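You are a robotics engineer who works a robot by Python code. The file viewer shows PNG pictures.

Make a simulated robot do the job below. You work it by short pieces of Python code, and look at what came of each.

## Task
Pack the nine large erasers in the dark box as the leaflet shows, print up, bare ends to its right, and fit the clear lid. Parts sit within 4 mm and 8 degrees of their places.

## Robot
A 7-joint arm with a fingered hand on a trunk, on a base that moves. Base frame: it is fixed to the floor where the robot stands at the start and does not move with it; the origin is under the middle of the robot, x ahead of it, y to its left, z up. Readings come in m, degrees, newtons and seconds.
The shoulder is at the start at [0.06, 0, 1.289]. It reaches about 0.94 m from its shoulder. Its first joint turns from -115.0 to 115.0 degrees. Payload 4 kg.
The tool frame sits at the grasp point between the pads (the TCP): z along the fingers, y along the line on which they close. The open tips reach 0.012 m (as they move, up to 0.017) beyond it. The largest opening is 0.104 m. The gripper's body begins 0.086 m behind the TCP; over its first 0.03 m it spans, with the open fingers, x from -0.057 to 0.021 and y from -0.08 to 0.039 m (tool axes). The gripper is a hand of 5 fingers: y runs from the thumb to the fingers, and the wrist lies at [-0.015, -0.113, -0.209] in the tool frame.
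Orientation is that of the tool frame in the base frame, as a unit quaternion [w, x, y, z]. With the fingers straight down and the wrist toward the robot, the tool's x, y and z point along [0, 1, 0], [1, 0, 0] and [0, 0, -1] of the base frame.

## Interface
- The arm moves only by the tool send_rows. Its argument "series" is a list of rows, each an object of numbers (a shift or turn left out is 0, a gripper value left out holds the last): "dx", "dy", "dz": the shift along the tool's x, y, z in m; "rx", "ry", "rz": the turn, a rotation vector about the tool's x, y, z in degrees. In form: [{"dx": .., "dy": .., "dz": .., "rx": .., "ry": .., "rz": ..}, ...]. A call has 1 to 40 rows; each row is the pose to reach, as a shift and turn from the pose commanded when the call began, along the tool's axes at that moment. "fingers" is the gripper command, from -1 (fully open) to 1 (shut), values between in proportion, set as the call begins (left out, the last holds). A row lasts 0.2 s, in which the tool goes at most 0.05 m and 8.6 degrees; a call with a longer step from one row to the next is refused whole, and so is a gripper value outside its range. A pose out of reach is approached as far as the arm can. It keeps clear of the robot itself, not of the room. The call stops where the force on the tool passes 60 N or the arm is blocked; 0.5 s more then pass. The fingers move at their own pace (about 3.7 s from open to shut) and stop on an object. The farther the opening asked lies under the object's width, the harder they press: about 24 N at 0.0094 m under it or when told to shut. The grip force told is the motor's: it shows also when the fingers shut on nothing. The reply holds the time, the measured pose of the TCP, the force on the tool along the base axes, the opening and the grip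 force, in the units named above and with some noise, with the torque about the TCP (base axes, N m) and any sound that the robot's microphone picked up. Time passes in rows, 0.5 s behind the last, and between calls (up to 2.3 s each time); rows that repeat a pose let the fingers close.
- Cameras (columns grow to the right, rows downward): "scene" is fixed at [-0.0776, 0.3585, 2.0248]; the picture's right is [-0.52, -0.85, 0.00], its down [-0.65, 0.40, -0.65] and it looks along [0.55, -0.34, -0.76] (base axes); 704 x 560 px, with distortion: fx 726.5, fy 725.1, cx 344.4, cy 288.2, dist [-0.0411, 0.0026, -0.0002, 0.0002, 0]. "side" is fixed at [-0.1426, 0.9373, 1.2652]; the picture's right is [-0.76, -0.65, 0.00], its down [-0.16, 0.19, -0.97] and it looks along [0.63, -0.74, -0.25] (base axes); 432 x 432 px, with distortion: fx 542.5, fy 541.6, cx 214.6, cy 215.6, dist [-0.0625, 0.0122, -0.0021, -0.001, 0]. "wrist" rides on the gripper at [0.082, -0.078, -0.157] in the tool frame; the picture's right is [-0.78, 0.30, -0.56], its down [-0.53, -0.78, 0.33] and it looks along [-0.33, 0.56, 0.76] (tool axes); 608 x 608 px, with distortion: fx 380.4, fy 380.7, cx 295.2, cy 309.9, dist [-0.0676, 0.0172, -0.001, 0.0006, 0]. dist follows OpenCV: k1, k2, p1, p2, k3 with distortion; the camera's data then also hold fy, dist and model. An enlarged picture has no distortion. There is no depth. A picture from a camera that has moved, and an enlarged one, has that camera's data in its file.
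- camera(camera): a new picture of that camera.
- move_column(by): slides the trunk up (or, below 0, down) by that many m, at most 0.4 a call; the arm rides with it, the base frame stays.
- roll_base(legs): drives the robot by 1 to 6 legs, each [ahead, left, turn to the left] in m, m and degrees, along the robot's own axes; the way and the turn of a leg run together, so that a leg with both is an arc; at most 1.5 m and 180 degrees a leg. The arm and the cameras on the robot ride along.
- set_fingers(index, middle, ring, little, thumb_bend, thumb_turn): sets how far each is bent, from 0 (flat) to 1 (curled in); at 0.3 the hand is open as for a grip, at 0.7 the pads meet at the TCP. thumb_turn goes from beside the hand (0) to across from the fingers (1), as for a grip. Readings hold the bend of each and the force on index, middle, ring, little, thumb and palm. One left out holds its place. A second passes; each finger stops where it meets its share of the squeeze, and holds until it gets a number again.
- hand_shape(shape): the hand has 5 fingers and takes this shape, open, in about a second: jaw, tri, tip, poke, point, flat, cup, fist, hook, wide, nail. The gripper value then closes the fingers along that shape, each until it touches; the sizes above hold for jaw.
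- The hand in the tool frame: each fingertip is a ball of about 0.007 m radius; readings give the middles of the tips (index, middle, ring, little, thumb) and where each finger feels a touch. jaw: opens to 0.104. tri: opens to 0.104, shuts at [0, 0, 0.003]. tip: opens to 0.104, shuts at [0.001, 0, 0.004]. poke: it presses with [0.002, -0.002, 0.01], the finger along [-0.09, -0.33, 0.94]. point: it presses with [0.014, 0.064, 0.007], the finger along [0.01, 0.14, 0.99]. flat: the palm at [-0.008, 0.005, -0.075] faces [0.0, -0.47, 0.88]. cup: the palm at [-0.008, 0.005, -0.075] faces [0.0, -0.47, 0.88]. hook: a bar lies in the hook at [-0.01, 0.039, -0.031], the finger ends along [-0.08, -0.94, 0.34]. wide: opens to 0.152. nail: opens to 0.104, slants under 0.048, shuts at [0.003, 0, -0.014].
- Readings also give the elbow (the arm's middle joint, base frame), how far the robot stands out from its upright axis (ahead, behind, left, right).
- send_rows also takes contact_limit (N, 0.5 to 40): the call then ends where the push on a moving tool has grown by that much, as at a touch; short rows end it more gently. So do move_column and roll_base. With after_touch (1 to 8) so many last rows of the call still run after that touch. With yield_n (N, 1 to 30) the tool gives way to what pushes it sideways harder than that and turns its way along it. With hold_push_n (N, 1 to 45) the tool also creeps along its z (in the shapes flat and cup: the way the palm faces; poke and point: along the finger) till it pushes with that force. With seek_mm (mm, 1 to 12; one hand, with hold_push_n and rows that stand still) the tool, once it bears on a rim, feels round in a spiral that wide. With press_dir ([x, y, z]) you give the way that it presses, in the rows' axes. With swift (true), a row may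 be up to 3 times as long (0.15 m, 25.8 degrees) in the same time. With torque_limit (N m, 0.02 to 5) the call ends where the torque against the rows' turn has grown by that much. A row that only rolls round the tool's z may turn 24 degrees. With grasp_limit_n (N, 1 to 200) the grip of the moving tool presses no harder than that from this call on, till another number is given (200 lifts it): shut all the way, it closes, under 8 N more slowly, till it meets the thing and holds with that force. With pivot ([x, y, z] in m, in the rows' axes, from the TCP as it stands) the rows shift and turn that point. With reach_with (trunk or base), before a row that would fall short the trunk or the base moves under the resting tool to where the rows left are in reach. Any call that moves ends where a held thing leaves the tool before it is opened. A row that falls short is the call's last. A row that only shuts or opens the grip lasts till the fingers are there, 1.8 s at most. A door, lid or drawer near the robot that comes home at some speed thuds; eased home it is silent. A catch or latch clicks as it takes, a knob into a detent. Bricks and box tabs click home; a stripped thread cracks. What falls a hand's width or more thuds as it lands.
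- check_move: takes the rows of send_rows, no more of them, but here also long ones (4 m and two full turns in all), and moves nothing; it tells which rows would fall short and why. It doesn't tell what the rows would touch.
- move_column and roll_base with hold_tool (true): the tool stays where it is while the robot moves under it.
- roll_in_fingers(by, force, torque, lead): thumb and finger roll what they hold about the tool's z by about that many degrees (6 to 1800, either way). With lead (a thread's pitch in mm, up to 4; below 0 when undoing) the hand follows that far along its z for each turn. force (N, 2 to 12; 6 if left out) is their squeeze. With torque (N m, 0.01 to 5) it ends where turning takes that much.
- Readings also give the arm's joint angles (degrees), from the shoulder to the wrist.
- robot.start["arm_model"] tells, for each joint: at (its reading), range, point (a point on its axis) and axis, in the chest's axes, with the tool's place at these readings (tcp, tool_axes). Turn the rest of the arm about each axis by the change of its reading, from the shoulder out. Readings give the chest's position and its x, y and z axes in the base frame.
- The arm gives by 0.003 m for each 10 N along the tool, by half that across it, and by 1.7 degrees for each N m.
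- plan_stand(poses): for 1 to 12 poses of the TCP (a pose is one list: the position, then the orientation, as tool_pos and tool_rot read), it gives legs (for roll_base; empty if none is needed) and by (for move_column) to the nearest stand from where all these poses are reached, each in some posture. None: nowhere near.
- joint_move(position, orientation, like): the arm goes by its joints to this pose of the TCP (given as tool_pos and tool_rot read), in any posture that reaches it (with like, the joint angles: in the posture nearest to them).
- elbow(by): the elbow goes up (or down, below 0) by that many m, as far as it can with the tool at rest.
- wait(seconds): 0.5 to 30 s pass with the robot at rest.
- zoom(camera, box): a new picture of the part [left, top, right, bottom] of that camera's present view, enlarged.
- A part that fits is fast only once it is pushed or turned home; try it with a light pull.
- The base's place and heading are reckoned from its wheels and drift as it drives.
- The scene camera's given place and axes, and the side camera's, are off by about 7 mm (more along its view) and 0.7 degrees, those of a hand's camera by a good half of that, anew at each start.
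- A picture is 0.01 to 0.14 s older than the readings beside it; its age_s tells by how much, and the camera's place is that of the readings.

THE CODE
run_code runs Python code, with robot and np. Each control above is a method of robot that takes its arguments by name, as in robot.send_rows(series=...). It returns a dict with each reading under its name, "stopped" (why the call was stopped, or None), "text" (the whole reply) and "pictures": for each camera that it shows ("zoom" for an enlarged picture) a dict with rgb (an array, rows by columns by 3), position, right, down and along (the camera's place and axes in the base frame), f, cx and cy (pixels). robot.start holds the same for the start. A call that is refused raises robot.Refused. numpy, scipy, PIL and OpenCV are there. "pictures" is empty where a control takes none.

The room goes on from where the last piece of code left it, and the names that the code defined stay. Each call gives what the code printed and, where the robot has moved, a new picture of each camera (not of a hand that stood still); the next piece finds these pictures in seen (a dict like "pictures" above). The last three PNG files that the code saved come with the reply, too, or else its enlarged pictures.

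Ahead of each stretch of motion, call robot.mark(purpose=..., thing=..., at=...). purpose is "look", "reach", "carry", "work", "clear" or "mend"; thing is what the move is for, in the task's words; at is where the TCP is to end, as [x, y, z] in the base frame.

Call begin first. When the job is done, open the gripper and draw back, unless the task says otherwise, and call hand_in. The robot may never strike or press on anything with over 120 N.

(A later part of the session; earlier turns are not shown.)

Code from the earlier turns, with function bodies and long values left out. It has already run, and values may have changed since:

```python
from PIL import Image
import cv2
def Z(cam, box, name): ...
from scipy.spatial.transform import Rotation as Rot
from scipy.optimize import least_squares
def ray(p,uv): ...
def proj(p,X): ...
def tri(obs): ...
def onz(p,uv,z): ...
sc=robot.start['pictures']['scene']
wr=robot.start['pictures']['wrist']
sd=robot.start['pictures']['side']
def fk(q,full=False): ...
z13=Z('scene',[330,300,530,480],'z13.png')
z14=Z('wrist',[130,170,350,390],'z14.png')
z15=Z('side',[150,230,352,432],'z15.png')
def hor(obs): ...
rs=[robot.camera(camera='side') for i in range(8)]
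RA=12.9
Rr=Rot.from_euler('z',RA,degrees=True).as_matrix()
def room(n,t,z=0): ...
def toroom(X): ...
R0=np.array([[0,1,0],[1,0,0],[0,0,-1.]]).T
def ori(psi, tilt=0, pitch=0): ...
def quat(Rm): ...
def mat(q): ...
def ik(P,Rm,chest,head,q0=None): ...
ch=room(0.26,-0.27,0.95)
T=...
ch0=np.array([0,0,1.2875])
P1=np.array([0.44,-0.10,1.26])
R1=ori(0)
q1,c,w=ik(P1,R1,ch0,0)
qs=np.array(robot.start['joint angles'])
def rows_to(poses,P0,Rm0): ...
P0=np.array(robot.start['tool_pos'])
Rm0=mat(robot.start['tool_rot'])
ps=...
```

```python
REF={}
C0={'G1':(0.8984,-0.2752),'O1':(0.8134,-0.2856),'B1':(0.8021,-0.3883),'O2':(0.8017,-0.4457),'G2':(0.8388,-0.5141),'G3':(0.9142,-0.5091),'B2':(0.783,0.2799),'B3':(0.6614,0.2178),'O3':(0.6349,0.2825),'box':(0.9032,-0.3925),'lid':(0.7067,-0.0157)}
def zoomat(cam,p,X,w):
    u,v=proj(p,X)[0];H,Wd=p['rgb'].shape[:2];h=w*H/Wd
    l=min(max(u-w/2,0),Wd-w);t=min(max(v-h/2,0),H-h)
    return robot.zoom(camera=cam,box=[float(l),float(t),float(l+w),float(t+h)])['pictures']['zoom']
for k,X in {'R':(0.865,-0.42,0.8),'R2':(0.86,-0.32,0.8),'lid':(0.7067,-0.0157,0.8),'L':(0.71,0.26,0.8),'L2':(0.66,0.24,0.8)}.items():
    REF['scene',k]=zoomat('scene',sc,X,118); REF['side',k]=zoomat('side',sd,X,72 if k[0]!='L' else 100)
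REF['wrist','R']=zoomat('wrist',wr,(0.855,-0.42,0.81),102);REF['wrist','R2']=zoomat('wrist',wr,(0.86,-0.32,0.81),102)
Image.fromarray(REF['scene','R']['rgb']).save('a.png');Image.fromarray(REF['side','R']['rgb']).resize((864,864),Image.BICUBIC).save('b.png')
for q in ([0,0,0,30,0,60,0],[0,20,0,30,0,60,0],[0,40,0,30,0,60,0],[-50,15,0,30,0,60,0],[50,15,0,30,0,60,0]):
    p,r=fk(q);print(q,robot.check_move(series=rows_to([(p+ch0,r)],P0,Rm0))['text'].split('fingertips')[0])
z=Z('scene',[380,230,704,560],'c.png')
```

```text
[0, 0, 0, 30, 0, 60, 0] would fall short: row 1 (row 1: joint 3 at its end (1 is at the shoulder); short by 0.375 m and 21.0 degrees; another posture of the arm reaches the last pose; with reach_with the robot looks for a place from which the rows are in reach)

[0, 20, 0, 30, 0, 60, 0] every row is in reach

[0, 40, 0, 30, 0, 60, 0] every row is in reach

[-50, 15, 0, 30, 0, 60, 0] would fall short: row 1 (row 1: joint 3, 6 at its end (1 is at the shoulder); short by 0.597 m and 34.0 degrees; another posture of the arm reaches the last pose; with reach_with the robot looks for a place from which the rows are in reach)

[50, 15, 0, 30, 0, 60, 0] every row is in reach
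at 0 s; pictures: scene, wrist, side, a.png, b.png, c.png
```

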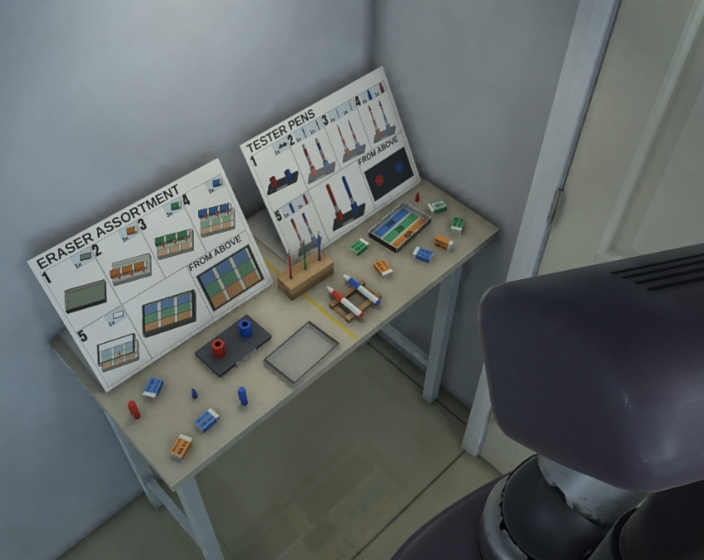

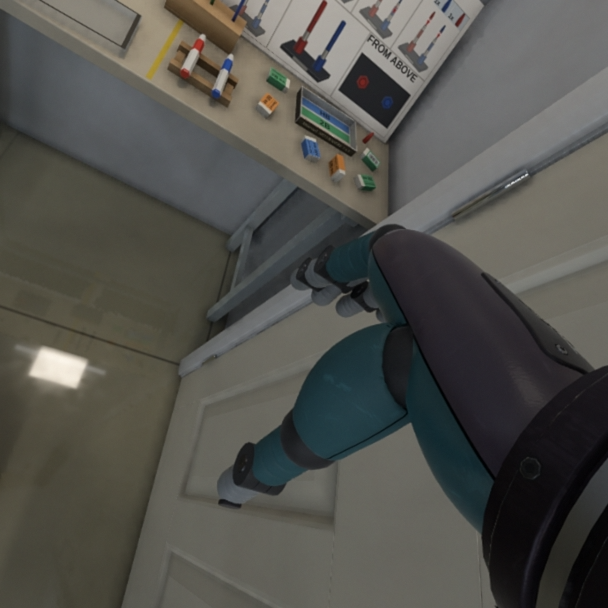

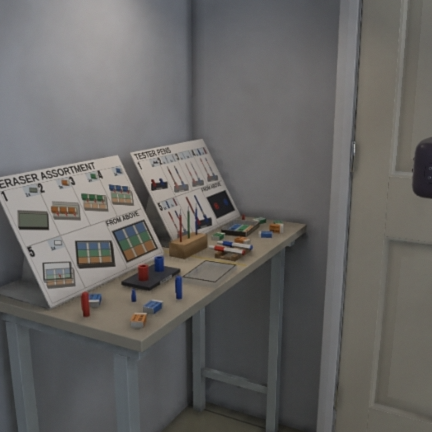

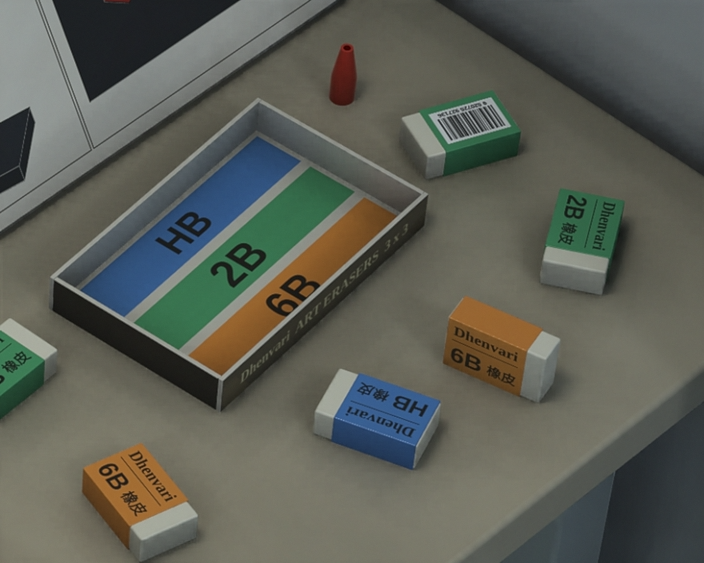

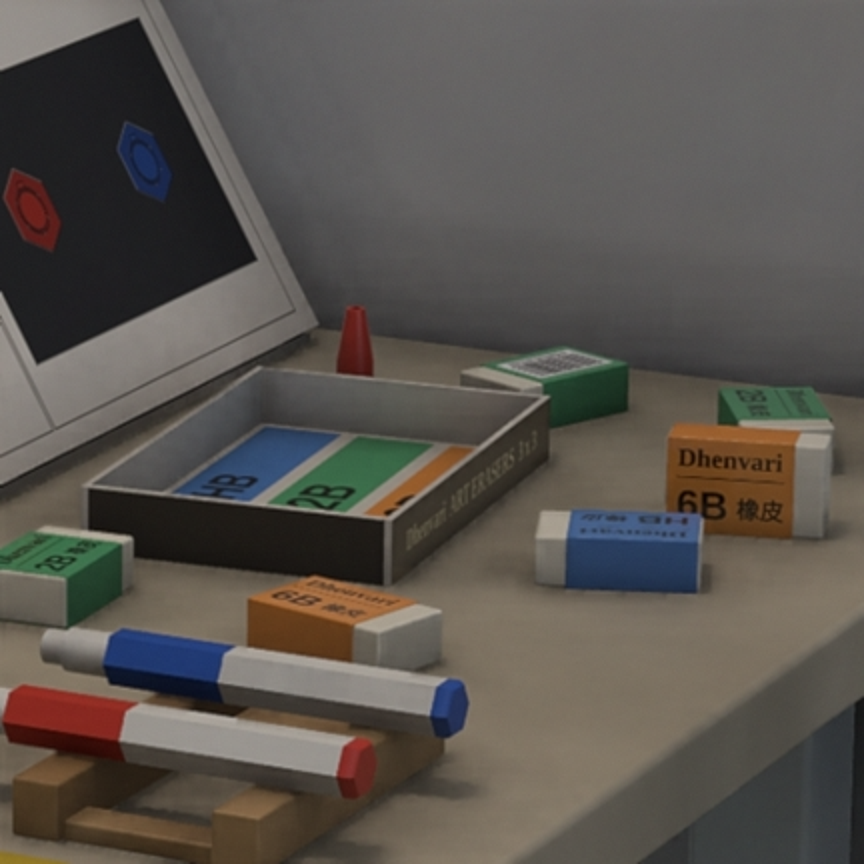

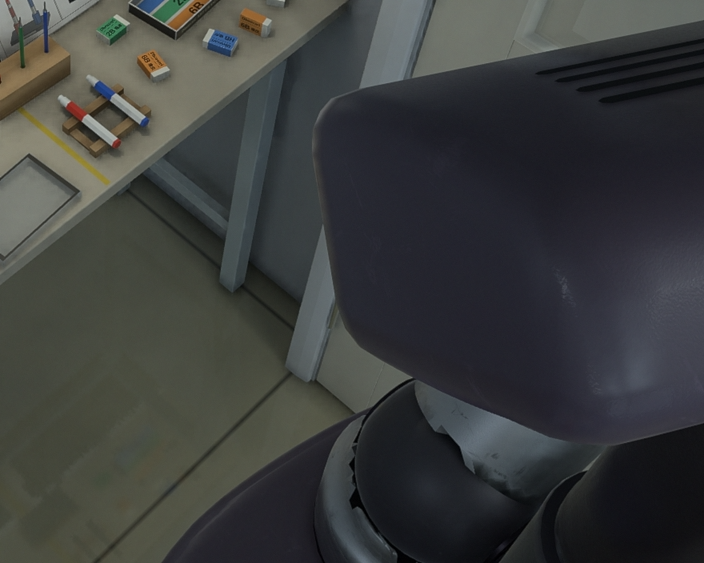

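```python
LOG=[]
def show(r,keys=('stopped','tool_pos','tool_rot','wrist_force','gripper_width','grasp_force','joint angles','elbow')):
    global last
    last=r;LOG.append({k:v for k,v in r.items() if k!='pictures'})
    print({k:r.get(k) for k in keys})
robot.mark(purpose='reach',thing='orange eraser',at=[0.635,0.283,0.80])
P1=np.array([0.46,-0.10,1.24])
q1,c,w=ik(P1,R1,ch0,0);print(q1)
r=robot.joint_move(position=list(map(float,P1)),orientation=quat(R1),like=list(map(float,q1)));show(r);print(r['text'])
```

```text
[ 22.   2.   0. 120.  31.  26. -47.]
{'stopped': None, 'tool_pos': [0.461, -0.0993, 1.2404], 'tool_rot': [0.0, 0.708, 0.706, 0.0], 'wrist_force': [0.7, -0.8, 0.6], 'gripper_width': 0.1037, 'grasp_force': 0.0, 'joint angles': [23.4, 2.1, 1.6, 120.5, 30.7, 25.6, -45.9], 'elbow': [0.0717, -0.0053, 1.6372]}
t: 4.8
tool_pos: [0.461, -0.0993, 1.2404]
tool_rot: [0.0, 0.708, 0.706, 0.0]
wrist_force: [0.7, -0.8, 0.6]
wrist_torque: [0.0, -0.01, 0.02]
gripper_width: 0.1037
grasp_force: 0.0
shape: jaw
bend: [0.3, 0.3, 0.3, 0.3, 0.3, 0.97]
finger forces: [0.1, 0.0, 0.0, 0.1, 0.0, 0.0]
fingertips: [[0.0058, 0.0576, 0.0038], [-0.0116, 0.06, 0.0039], [-0.0278, 0.0592, 0.0001], [-0.0427, 0.0571, -0.0197], [0.0002, -0.0586, 0.0013]]
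joint angles: [23.4, 2.1, 1.6, 120.5, 30.7, 25.6, -45.9]
elbow: [0.0717, -0.0053, 1.6372]
trunk travel left (down, up): [-0.869, 0.121]
robot x, y, heading: [0.0013, 0.002, 0.1]
stands out: [0.536, 0.276, 0.276, 0.276]
chest position: [0.0013, 0.0001, 1.2884]
chest axes: [[1.0, 0.0, -0.0007], [0.0, 1.0, -0.0004], [0.0007, 0.0004, 1.0]]
at 5 s; pictures: scene, wrist, side
```

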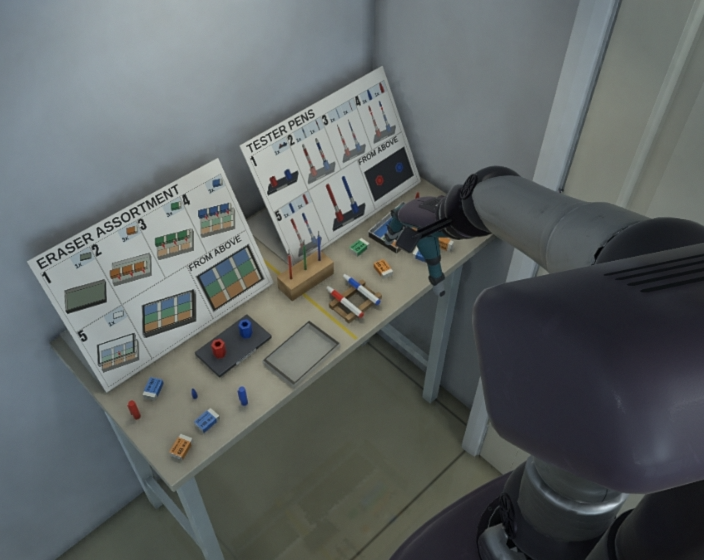

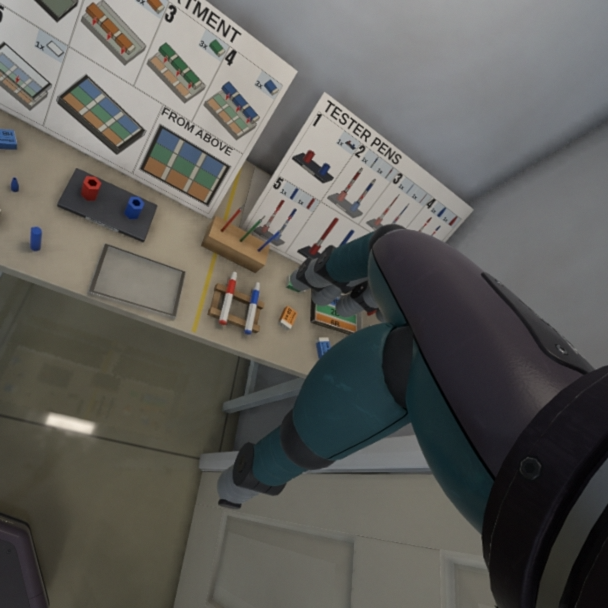

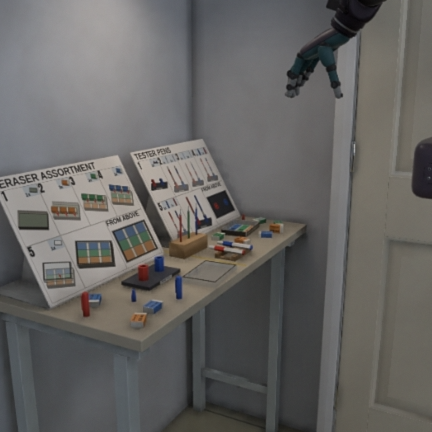

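```python
r=robot.hand_shape(shape='tri');show(r);print(r['text'])
V=[]  # wrist views: (tag, picture, tool pos, tool R)
def wview(tag,X=None,w=102,save=None):
    p=robot.camera(camera='wrist')['pictures']['wrist']
    if X is not None: p=zoomat('wrist',p,X,w)
    p['tag']=tag;p['tp']=np.array(last['tool_pos']);p['tR']=mat(last['tool_rot']);p['tips']=np.array(last['fingertips']);V.append(p)
    if save: Image.fromarray(p['rgb']).save(save)
    return p
h1=zoomat('side',sd,(0.43,-0.1,1.31),110);Image.fromarray(h1['rgb']).resize((864,864),Image.BICUBIC).save('a.png')
h2=zoomat('scene',sc,(0.41,-0.1,1.34),180);Image.fromarray(h2['rgb']).save('b.png')
p=wview('p1',save='c.png')
for i in range(4):
    pp=robot.camera(camera='wrist')['pictures']['wrist'];print(pp['position'],pp['along'],pp['right'])
```

```text
{'stopped': None, 'tool_pos': [0.4609, -0.0994, 1.2405], 'tool_rot': [0.002, 0.709, 0.706, 0.0], 'wrist_force': [0.1, -0.6, 0.6], 'gripper_width': 0.1023, 'grasp_force': 0.1, 'joint angles': [23.4, 2.1, 1.6, 120.5, 30.7, 25.6, -45.9], 'elbow': [0.0717, -0.0053, 1.6372]}
t: 5.7
tool_pos: [0.4609, -0.0994, 1.2405]
tool_rot: [0.002, 0.709, 0.706, 0.0]
wrist_force: [0.1, -0.6, 0.6]
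wrist_torque: [0.0, -0.03, -0.03]
gripper_width: 0.1023
grasp_force: 0.1
shape: tri
bend: [0.31, 0.3, 0.92, 0.92, 0.3, 0.97]
finger forces: [0.1, 0.0, 0.1, 0.0, 0.1, 0.0]
fingertips: [[0.0083, 0.0581, 0.0032], [-0.009, 0.0587, 0.0042], [-0.0249, -0.007, -0.0496], [-0.0366, -0.0091, -0.0558], [0.0002, -0.0586, 0.0013]]
joint angles: [23.4, 2.1, 1.6, 120.5, 30.7, 25.6, -45.9]
elbow: [0.0717, -0.0053, 1.6372]
trunk travel left (down, up): [-0.869, 0.121]
robot x, y, heading: [0.0013, 0.002, 0.1]
stands out: [0.536, 0.276, 0.276, 0.276]
chest position: [0.0013, 0.0001, 1.2884]
chest axes: [[1.0, 0.0, -0.0007], [0.0, 1.0, -0.0004], [0.0007, 0.0004, 1.0]]
[ 0.3827 -0.0173  1.3972] [ 0.5556 -0.3371 -0.76  ] [ 0.2938 -0.7755  0.5587]
[ 0.3827 -0.0173  1.3972] [ 0.5556 -0.3371 -0.76  ] [ 0.2938 -0.7755  0.5587]
[ 0.3827 -0.0173  1.3972] [ 0.5556 -0.3371 -0.76  ] [ 0.2938 -0.7755  0.5587]
[ 0.3827 -0.0173  1.3972] [ 0.5556 -0.3371 -0.76  ] [ 0.2938 -0.7755  0.5587]
at 6 s; pictures: scene, wrist, side, a.png, b.png, c.png
```

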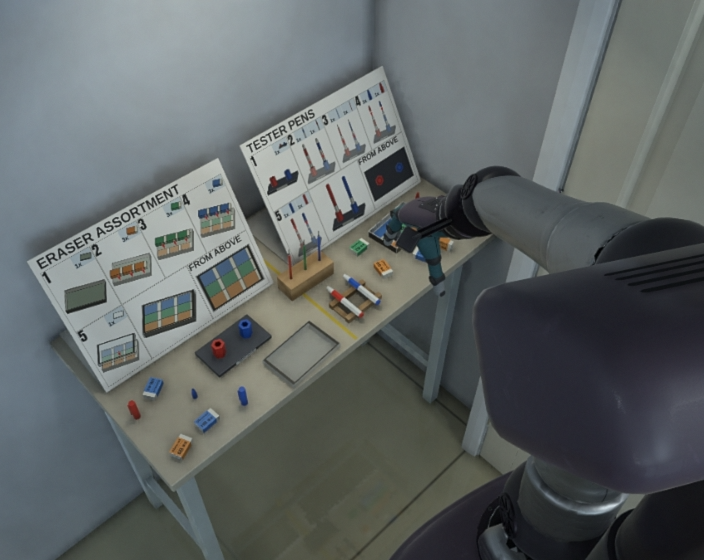

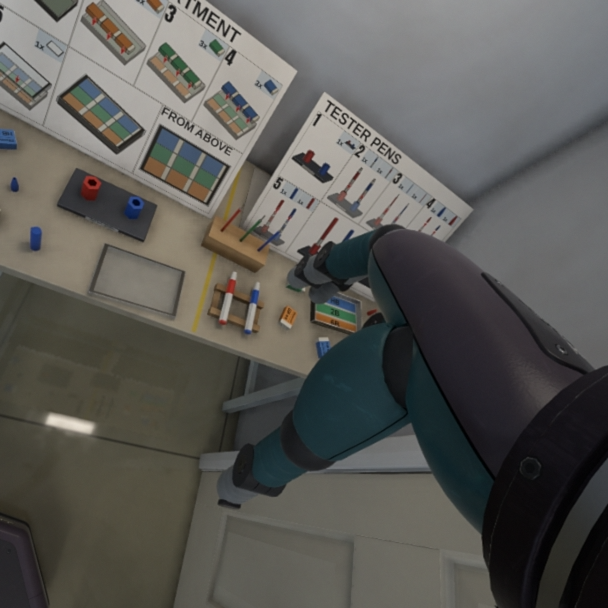

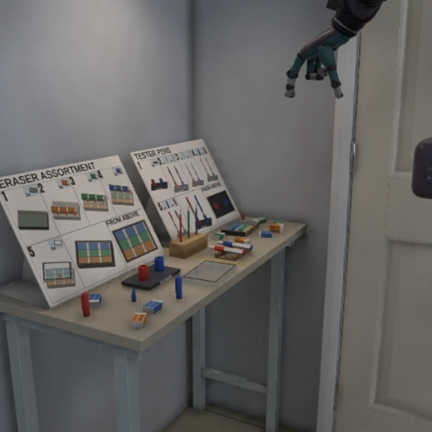

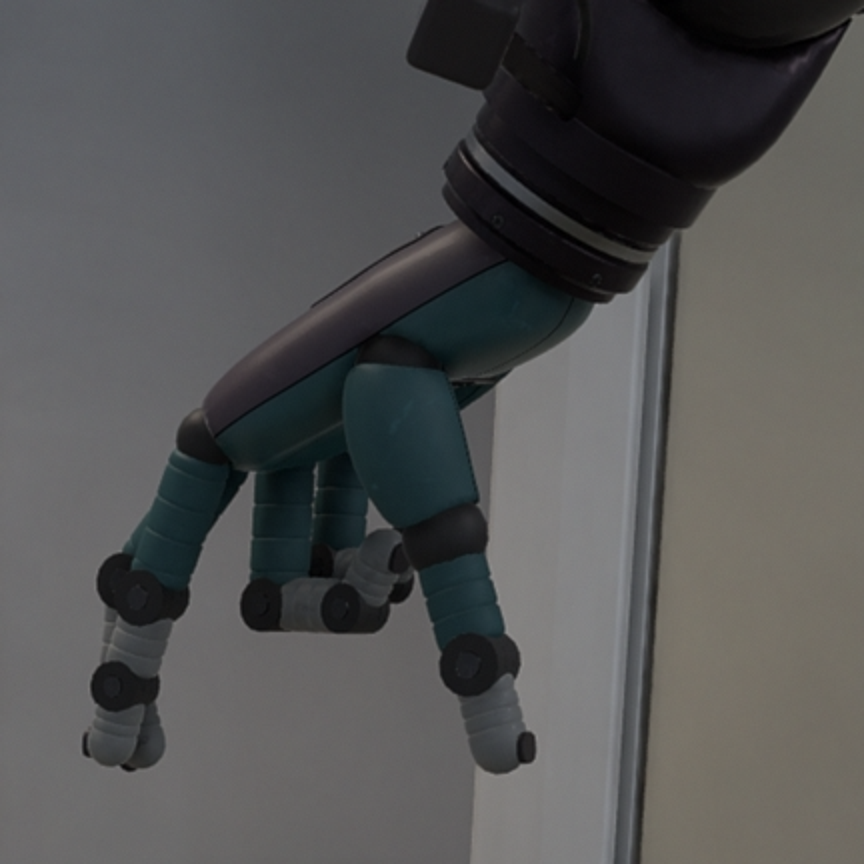

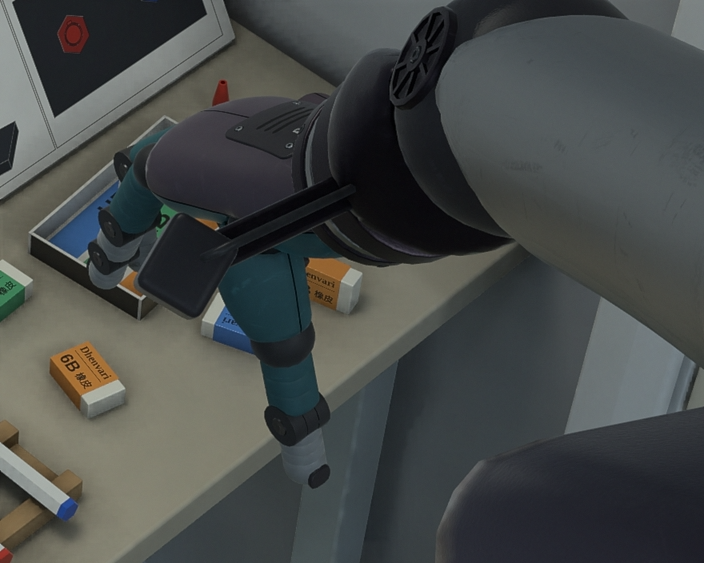

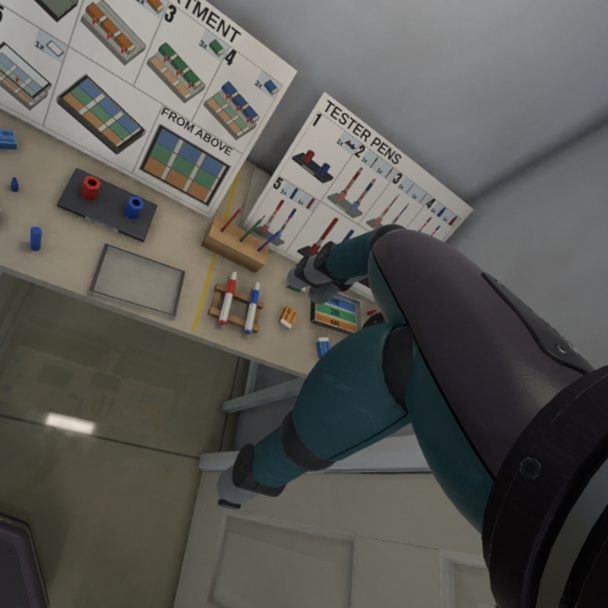

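```python
wview('p1',(0.7067,-0.0157,0.8),110);wview('p1',(0.86,-0.33,0.8),102)
tg=room(0.28,-0.26)[:2];th=np.radians(12.8)
Vm=np.array([[np.sin(th),-(1-np.cos(th))],[1-np.cos(th),np.sin(th)]])/th
v=np.linalg.solve(Vm,tg);print(v)
r=robot.roll_base(legs=[[float(v[0]),float(v[1]),12.8]]);show(r);print(r['text'])
```

```text
[ 0.3083 -0.2271]
{'stopped': None, 'tool_pos': [0.7982, -0.1847, 1.2388], 'tool_rot': [0.001, 0.624, 0.781, -0.001], 'wrist_force': [-0.2, -0.2, -0.2], 'gripper_width': 0.1018, 'grasp_force': 0.1, 'joint angles': [23.4, 2.1, 1.6, 120.5, 30.7, 25.6, -45.9], 'elbow': [0.4004, -0.1808, 1.6373]}
t: 8.5
tool_pos: [0.7982, -0.1847, 1.2388]
tool_rot: [0.001, 0.624, 0.781, -0.001]
wrist_force: [-0.2, -0.2, -0.2]
wrist_torque: [0.02, -0.03, -0.01]
gripper_width: 0.1018
grasp_force: 0.1
shape: tri
bend: [0.31, 0.3, 0.95, 0.96, 0.3, 0.97]
finger forces: [0.1, 0.1, 0.0, 0.0, 0.1, 0.1]
fingertips: [[0.0083, 0.0581, 0.0032], [-0.009, 0.0587, 0.0042], [-0.0249, -0.0068, -0.0558], [-0.0359, -0.0079, -0.062], [-0.0006, -0.0603, 0.0028]]
joint angles: [23.4, 2.1, 1.6, 120.5, 30.7, 25.6, -45.9]
elbow: [0.4004, -0.1808, 1.6373]
trunk travel left (down, up): [-0.869, 0.121]
robot x, y, heading: [0.3256, -0.1923, 13.1]
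stands out: [0.536, 0.276, 0.276, 0.276]
chest position: [0.3283, -0.1898, 1.2892]
chest axes: [[0.9745, 0.2245, -0.0009], [-0.2245, 0.9745, -0.0003], [0.0008, 0.0005, 1.0]]
at 8 s; pictures: scene, wrist, side, 059_zoom.png, 061_zoom.png
```

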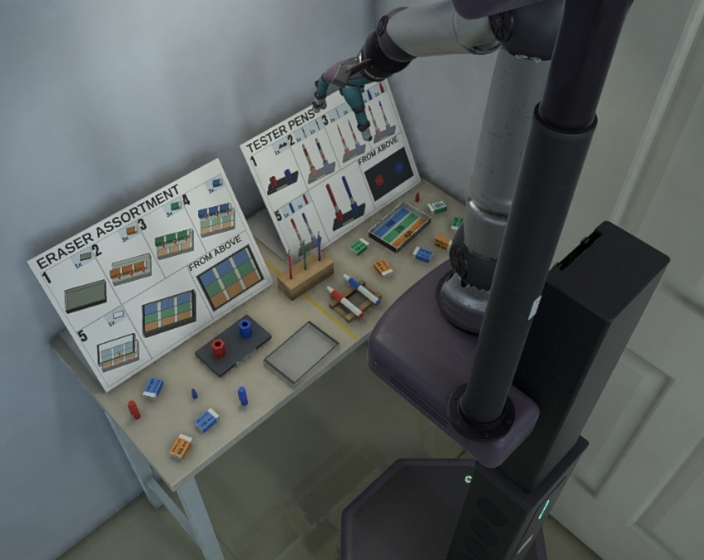

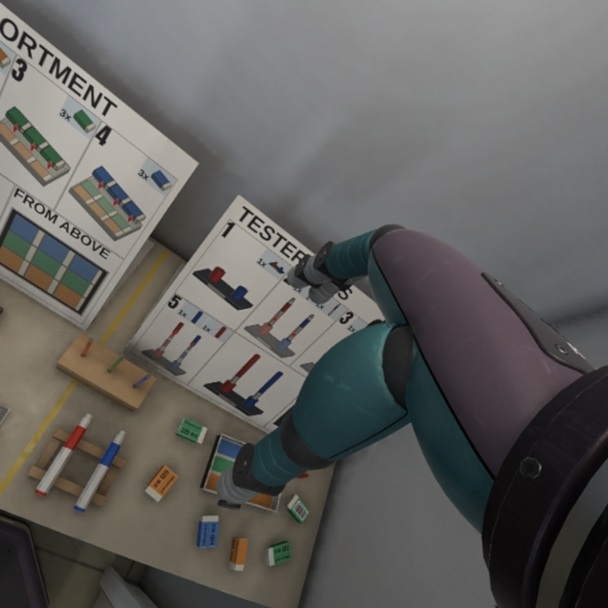

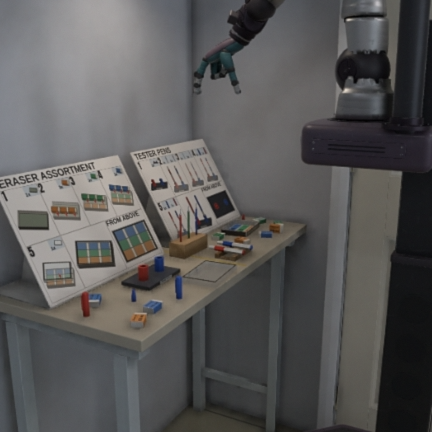

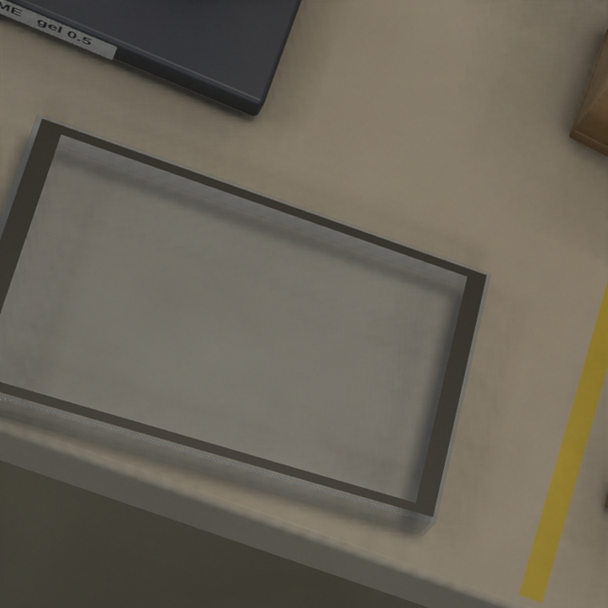

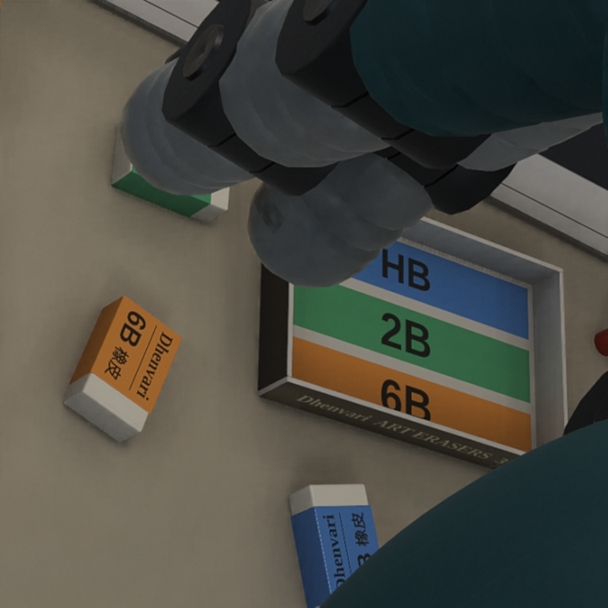

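```python
pf=wview('p2')
def wzoom(tag,uv,w=102,save=None):
    l=min(max(uv[0]-w/2,0),608-w);t=min(max(uv[1]-w/2,0),608-w)
    p=robot.zoom(camera='wrist',box=[float(l),float(t),float(l+w),float(t+w)])['pictures']['zoom']
    p['tag']=tag;p['tp']=np.array(last['tool_pos']);p['tR']=mat(last['tool_rot']);p['tips']=np.array(last['fingertips']);V.append(p)
    if save: Image.fromarray(p['rgb']).save(save)
    return p
a=wzoom('p2',(190,460),110,'a.png');b=wzoom('p2',(254,525),130,'b.png');c=wzoom('p2',(100,400),180,'c.png')
REF['side','h2']=zoomat('side',sd,np.array(last['tool_pos'])+[0,0,0.04],90);REF['scene','h2']=zoomat('scene',sc,np.array(last['tool_pos'])+[0,0,0.04],130)
for p in V:
    Rc=np.array([p['right'],p['down'],p['along']]).T
    print(p['tag'],p['tR'].T@(p['position']-p['tp']),(p['tR'].T@Rc).T.ravel(),p['f'],p['cx'],p['cy'])
```

```text
p1 [ 0.0813 -0.0781 -0.1572] [-0.7758  0.2987 -0.5557 -0.5362 -0.7765  0.3311 -0.3326  0.5549  0.7625] 380.4 295.2 309.9
p1 [ 0.0813 -0.0781 -0.1572] [-0.7758  0.2987 -0.5557 -0.5362 -0.7765  0.3311 -0.3326  0.5549  0.7625] 2030.2 1077.0 481.0
p1 [ 0.0813 -0.0781 -0.1572] [-0.7758  0.2987 -0.5557 -0.5362 -0.7765  0.3311 -0.3326  0.5549  0.7625] 2260.3 169.3 321.0
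p2 [ 0.0815 -0.0773 -0.1582] [-0.7757  0.2982 -0.5563 -0.5368 -0.7751  0.3332 -0.3319  0.557   0.7613] 380.4 295.2 309.9
p2 [ 0.0815 -0.0773 -0.1582] [-0.7757  0.2982 -0.5563 -0.5368 -0.7751  0.3332 -0.3319  0.557   0.7613] 1991.6 869.3 -500.6
p2 [ 0.0815 -0.0773 -0.1582] [-0.7757  0.2982 -0.5563 -0.5368 -0.7751  0.3332 -0.3319  0.557   0.7613] 1652.7 491.2 -659.6
p2 [ 0.0815 -0.0773 -0.1582] [-0.7757  0.2982 -0.5563 -0.5368 -0.7751  0.3332 -0.3319  0.557   0.7613] 1192.6 939.5 6.9
at 8 s; pictures: a.png, b.png, c.png
```

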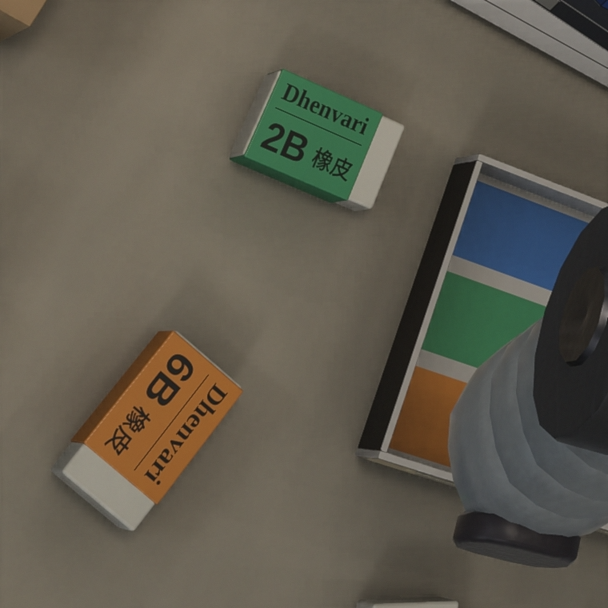

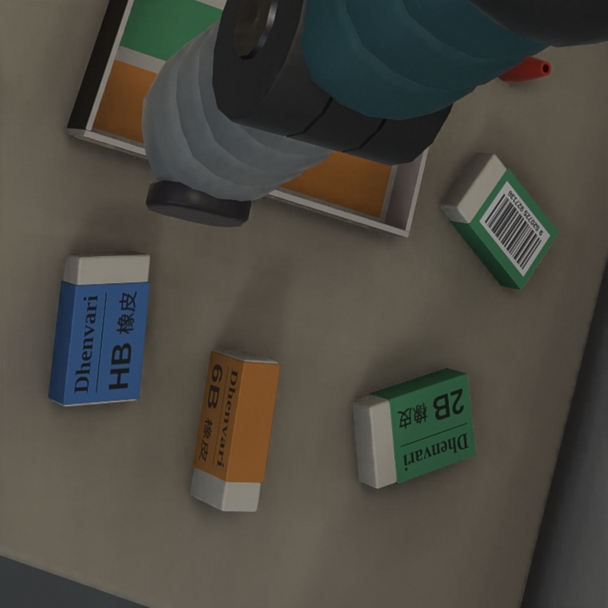

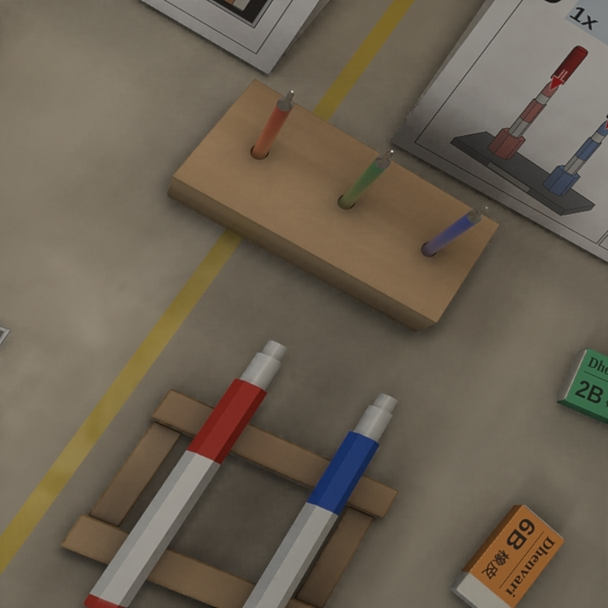

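```python
from scipy.spatial.transform import Slerp
from scipy.ndimage import gaussian_filter1d, map_coordinates, gaussian_filter
CMD=[np.array(last['tool_pos']),mat(last['tool_rot'])]
def sync():
    CMD[0]=np.array(last['tool_pos']);CMD[1]=mat(last['tool_rot'])
def path(wps,v=0.045,w=8.0,ease=True,start=None):
    pts=[start or tuple(CMD)]+[(np.array(P,float),Rm) for P,Rm in wps]
    s=[0]
    for (a,A),(b,B) in zip(pts,pts[1:]):
        s.append(s[-1]+max(np.linalg.norm(b-a)/v,np.degrees(Rot.from_matrix(A.T@B).magnitude())/w,1e-6))
    s=np.array(s);Ps=np.array([p for p,_ in pts]);sl=Slerp(s,Rot.from_matrix([r for _,r in pts]))
    n=max(1,int(np.ceil(s[-1])))
    while True:
        st=np.ones(n)
        if ease and n>=3: st[0]=0.5;st[-1]=0.4
        if st.sum()>=s[-1]-1e-9: break
        n+=1
    u=np.minimum(np.cumsum(st)/st.sum()*s[-1],s[-1])
    return [(np.array([np.interp(x,s,Ps[:,i]) for i in range(3)]),sl(x).as_matrix()) for x in u]
def fv(opening): return float(np.clip(1-opening/0.052,-1,1))
def send(poses,**kw):
    r=robot.send_rows(series=rows_to(poses,*CMD),**kw);show(r)
    if r['stopped']: sync()
    else: CMD[0]=np.array(poses[-1][0],float);CMD[1]=poses[-1][1]
    print('  err mm',(np.array(r['tool_pos'])-CMD[0])*1000,'deg',Rot.from_matrix(mat(r['tool_rot'])@CMD[1].T).as_rotvec(degrees=True),'tips',[r['fingertips'][i] for i in(0,1,4)],r['finger forces'])
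    return r
def check(poses):
    t=robot.check_move(series=rows_to(poses,*CMD))['text'].split('fingertips')[0].strip();print('check:',t);return t.startswith('every')
ps=path([((0.628,0.283,1.30),ori(38))])
if check(ps):
    r=send(ps,fingers=fv(0.044))
    wview('p3',save='a.png');wview('p3',(0.65,0.25,0.8),130);wview('p3',(0.76,0.28,0.8),130);wview('p3',(0.7067,-0.0157,0.8),170)
    r=robot.move_column(by=-0.40);show(r);sync()
```

```text
check: every row is in reach
{'stopped': None, 'tool_pos': [0.6262, 0.2827, 1.3019], 'tool_rot': [0.003, 0.437, 0.899, 0.0], 'wrist_force': [0.3, -0.2, -0.5], 'gripper_width': 0.0427, 'grasp_force': 0.1, 'joint angles': [-13.7, 18.3, 49.6, 96.7, -47.6, 47.4, 58.7], 'elbow': [0.4858, -0.127, 1.6231]}
  err mm [-1.8 -0.3  1.9] deg [-0.1508 -0.3091  0.1516] tips [[0.0089, 0.029, 0.004], [-0.0088, 0.0292, 0.0044], [-0.0004, -0.0302, 0.0029]] [0.1, 0.1, 0.0, 0.0, 0.1, 0.0]
{'stopped': None, 'tool_pos': [0.625, 0.2845, 0.9034], 'tool_rot': [0.002, 0.437, 0.899, 0.0], 'wrist_force': [0.7, 0.0, -1.3], 'gripper_width': 0.0427, 'grasp_force': 0.1, 'joint angles': [-13.3, 18.3, 50.2, 96.5, -47.6, 47.6, 58.7], 'elbow': [0.4848, -0.1269, 1.2202]}
at 17 s; pictures: scene, wrist, side, a.png
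```

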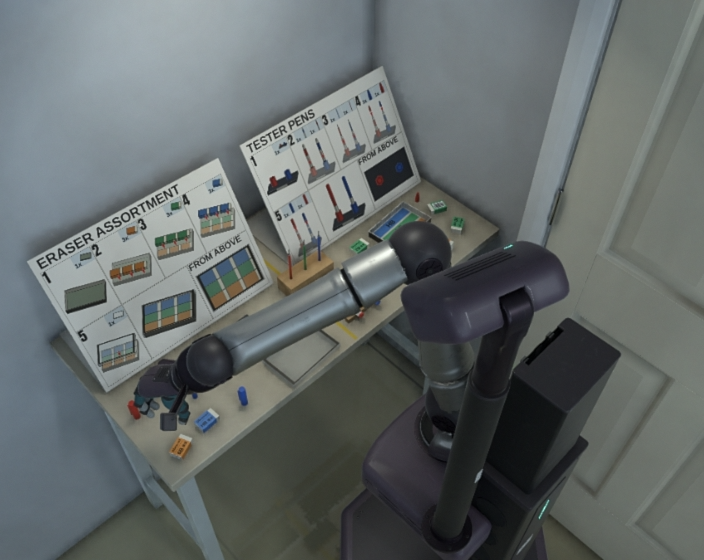

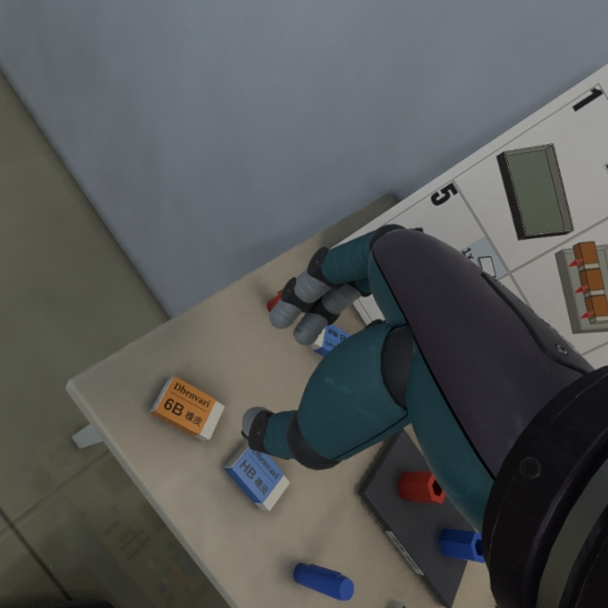

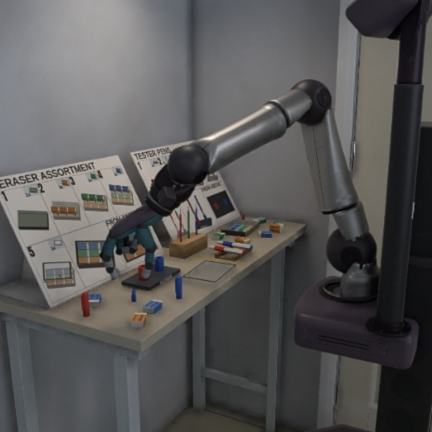

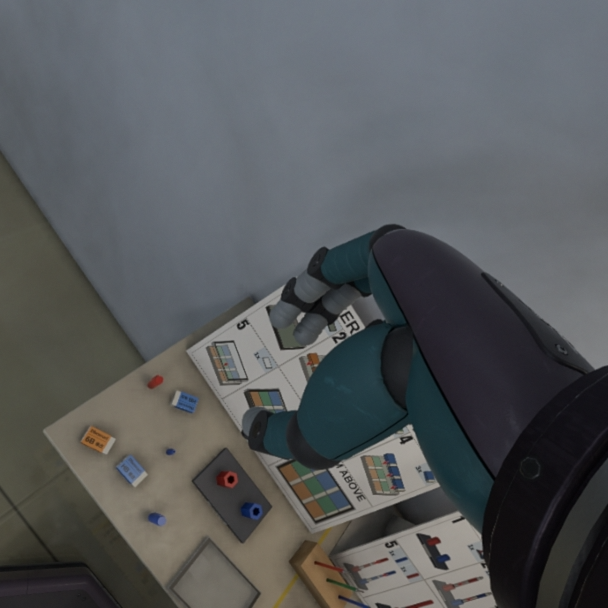

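```python
pf=wview('p4')
a=wzoom('p4',(188,408),102,'a.png');b=wzoom('p4',(258,478),102);c=wzoom('p4',(285,365),170,'c.png');TIP4=c
h=zoomat('side',sd,np.array(last['tool_pos'])+[0,0,0.0],130);REF['side','h4']=h;Image.fromarray(h['rgb']).resize((864,864),Image.BICUBIC).save('b.png')
tips=c['tp']+c['tips']@c['tR'].T
print(proj(c,tips), c['f'], last['fingertips'])
print(proj(h,tips)*2)
```

```text
[[310.3879 168.9061]
 [397.4501 227.1262]
 [734.4057 423.4315]
 [843.6595 469.1714]
 [229.8507 569.3426]] 1342.0 [[0.0089, 0.029, 0.004], [-0.0088, 0.0292, 0.0044], [-0.0249, -0.0068, -0.0558], [-0.0359, -0.0079, -0.062], [-0.0004, -0.0302, 0.0029]]
[[330.8334 450.7951]
 [343.0182 431.1176]
 [465.6525 223.5966]
 [475.1251 193.2161]
 [536.5638 439.2931]]
at 17 s; pictures: a.png, c.png, b.png
```

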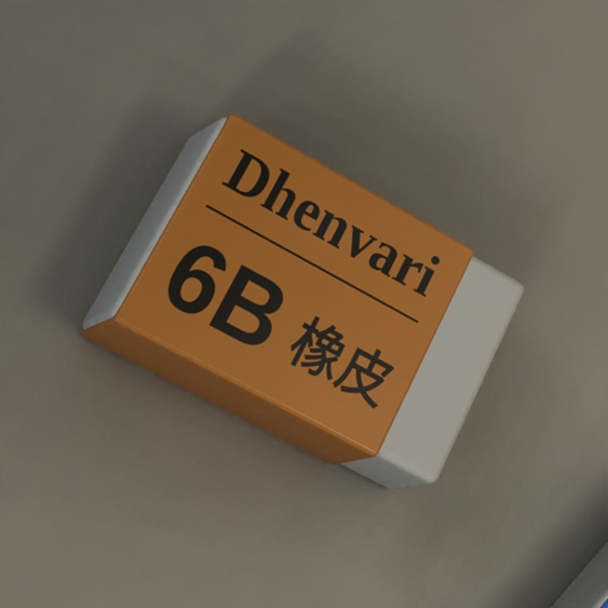

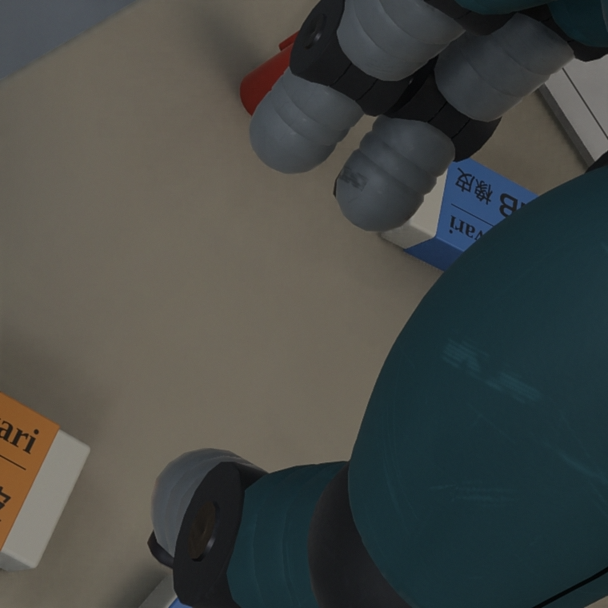

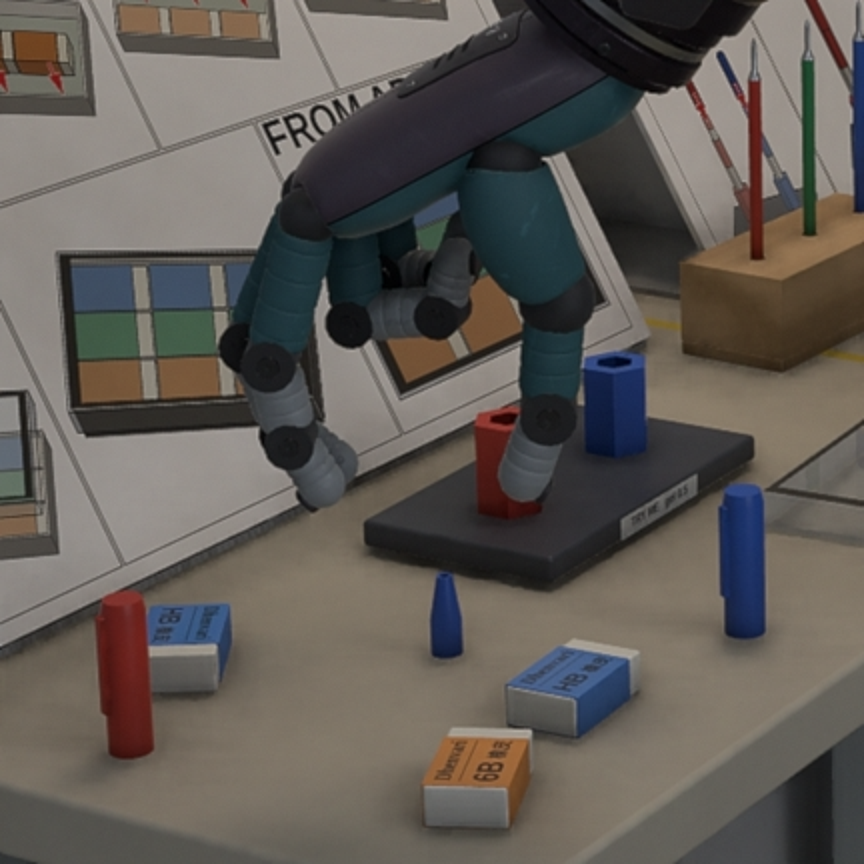

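```python
def camR(p): return np.array([p['right'],p['down'],p['along']]).T
def orth(M):
    u,_,vt=np.linalg.svd(M);return u@vt
def corr(p,c6,w6=None):
    # c6: correction in camera axes (t, rotvec); w6: world correction about a table point
    Rc=orth(camR(p));o=np.array(p['position'])+Rc@c6[:3];Rc=Rc@Rot.from_rotvec(c6[3:]).as_matrix()
    if w6 is not None:
        Rw=Rot.from_rotvec(w6[3:]).as_matrix();c=np.array(p.get('tp',p['position']));o=Rw@(o-c)+c+w6[:3];Rc=Rw@Rc
    q=dict(p);q.update(position=o,right=Rc[:,0],down=Rc[:,1],along=Rc[:,2]);return q
def score(rgb,col):
    a=rgb.astype(float)+4;R_,G_,B_=a[...,0],a[...,1],a[...,2]
    if col=='O': return np.where(G_>0.38*R_,(R_-B_)/(R_+B_)-0.33,-0.1)
    if col=='B': return (B_-R_)/(B_+R_)-0.2
    return np.minimum((G_-R_)/(G_+R_)-0.13,(G_-B_)/(G_+B_)-0.06)
def blob(p,col,uv,maxd=90):
    m=(score(cv2.GaussianBlur(p['rgb'],(0,0),0.8),col)>0).astype(np.uint8)
    m=cv2.morphologyEx(m,cv2.MORPH_CLOSE,np.ones((3,3),np.uint8))
    n,lab,st,ce=cv2.connectedComponentsWithStats(m)
    best=None
    for i in range(1,n):
        if st[i,4]<250: continue
        d=np.linalg.norm(ce[i]-uv)
        if d<maxd and (best is None or d<best[0]): best=(d,i)
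    if best is None: return None
    pts=np.argwhere(lab==best[1])[:,::-1].astype(np.float32)
    return cv2.convexHull(pts)[:,0]
DIM=dict(L=0.042,W=0.026,H=0.014,SL=0.034)
def er_edges(c,Rm,o,d=None,bare=True):
    # visible outline of the coloured sleeve (and bare end), as segments in eraser axes: x to the bare end
    d=d or DIM;L,W_,H,SL=d['L'],d['W'],d['H'],d['SL']
    oc=Rm.T@(o-c);x0=-L/2;x1=x0+SL
    cs=[(1,1),(-1,1),(-1,-1),(1,-1)]
    vis=[oc[2]>H/2,oc[1]<-W_/2,oc[2]<-H/2,oc[1]>W_/2]
    out=[]
    for i in range(4):
        a,b=cs[i],cs[(i+1)%4]
        if vis[i]:
            out+=[((0,*a),(0,*b)),((1,*a),(1,*b))]
        if vis[i]!=vis[i-1]: out.append(((0,*a),(1,*a)))
        if bare and vis[i]!=(oc[0]>L/2): out.append(((2,*a),(2,*b)))
    return np.array(out)
def er_pts(codes,c,Rm,d=None):
    d=d or DIM;xs=np.array([-d['L']/2,-d['L']/2+d['SL'],d['L']/2]);k=codes[...,0].astype(int);sh=np.where(k==2,d.get('sh',0.0004),0)
    X=np.stack([xs[k],codes[...,1]*(d['W']/2-sh),codes[...,2]*(d['H']/2-sh)],-1)
    return X@Rm.T+c
def edge_search(p,a,b,srch,n=None,ridge=False,lo=0.12):
    if 'sm' not in p: p['sm']=cv2.GaussianBlur(p['rgb'].astype(np.float32),(0,0),0.8)
    im=p['sm'];Lp=np.linalg.norm(b-a)
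    if Lp<12: return []
    t=(b-a)/Lp;nn=np.array([-t[1],t[0]]);n=n or int(np.clip(Lp/10,3,10));out=[]
    ss=np.arange(-srch-3,srch+3.01,0.25)
    for f in np.linspace(lo,1-lo,n):
        c=a+(b-a)*f
        g=c[None,None]+ss[:,None,None]*nn+np.arange(-2,3)[None,:,None]*t
        if g.min()<1 or g[...,0].max()>im.shape[1]-3 or g[...,1].max()>im.shape[0]-2: continue
        pr=cv2.remap(im,g[...,0].astype(np.float32),g[...,1].astype(np.float32),cv2.INTER_LINEAR).mean(1)
        if ridge: gr=-gaussian_filter1d(pr.mean(1),max(ridge,0.8)*4,order=2,mode='nearest',truncate=6)*16*max(ridge,0.8)
        else: gr=np.linalg.norm(gaussian_filter1d(pr,2,axis=0,order=1),axis=1)*4
        gg=gr.copy();gg[:12]=0;gg[-12:]=0;i=gg.argmax()
        if i<=12 or i>=len(ss)-13 or gg[i]<2: continue
        den=gr[i-1]-2*gr[i]+gr[i+1];s=ss[i]+0.25*0.5*(gr[i-1]-gr[i+1])/den
        out.append((c+s*nn,pr[i-11],pr[i+11],gg[i]))
    return out
def er_obs(p,col,c,Rm,srch=4,shift=np.zeros(2),pc=None):
    pc=pc or p;codes=er_edges(c,Rm,np.array(pc['position']));X=er_pts(codes,c,Rm);uv=proj(pc,X.reshape(-1,3)).reshape(-1,2,2)+shift
    C=[];U=[]
    for cd,(a,b) in zip(codes,uv):
        for q,c1,c2,g in edge_search(p,a,b,srch):
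            s1,s2=score(c1,col),score(c2,col)
            if cd[0][0]==2 or max(s1,s2)>0: C.append(cd);U.append(q)
    return np.array(C),np.array(U)
def lres(pc,X,U):
    uv=proj(pc,X.reshape(-1,3)).reshape(-1,2,2);t=uv[:,1]-uv[:,0];t/=np.linalg.norm(t,axis=1)[:,None];d=U-uv[:,0]
    return t[:,0]*d[:,1]-t[:,1]*d[:,0]
def Rz(a): return Rot.from_euler('z',a,degrees=True).as_matrix()
def Rx(a): return Rot.from_euler('x',a,degrees=True).as_matrix()
def Ry(a): return Rot.from_euler('y',a,degrees=True).as_matrix()
def circ(p,uv,r,a0,a1):
    uv=np.array(uv,float)
    for it in range(3):
        P=[]
        for an in np.radians(np.linspace(a0,a1,20)):
            e=np.array([np.cos(an),np.sin(an)]);t=np.array([-e[1],e[0]]);o=edge_search(p,uv+e*r-t*7,uv+e*r+t*7,4,n=1,lo=0.5)
            if o:P.append(o[0][0])
        P=np.array(P);s=least_squares(lambda x:np.linalg.norm(P-x[:2],axis=1)-x[2],[*uv,r],loss='soft_l1');uv=s.x[:2];r=s.x[2]
    return uv,r,np.abs(s.fun).mean()
print(circ(TIP4,(294,129),44,60,210),circ(TIP4,(378,188),42,30,160),circ(TIP4,(207,504),55,165,280))
for i in (0,1,4): print(TIP4['f']*0.007/((tips[i]-TIP4['position'])@TIP4['along']))
print([(i,p['tag'],round(p['f'])) for i,p in enumerate(V)])
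```

```text
(array([291.8036, 130.4854]), np.float64(42.80618556521492), np.float64(0.18460494844669845)) (array([378.2545, 187.6187]), np.float64(43.68876595396622), np.float64(0.3358511358115376)) (array([207.7531, 505.1486]), np.float64(57.148132560713776), np.float64(0.38791500434621434))
45.83541809571165
44.46283478968387
53.888126244128635
[(0, 'p1', 380), (1, 'p1', 2030), (2, 'p1', 2260), (3, 'p2', 380), (4, 'p2', 1992), (5, 'p2', 1653), (6, 'p2', 1193), (7, 'p3', 380), (8, 'p3', 1663), (9, 'p3', 1718), (10, 'p3', 1259), (11, 'p4', 380), (12, 'p4', 2192), (13, 'p4', 2159), (14, 'p4', 1342)]
at 17 s; pictures: none, as the robot has not moved
```

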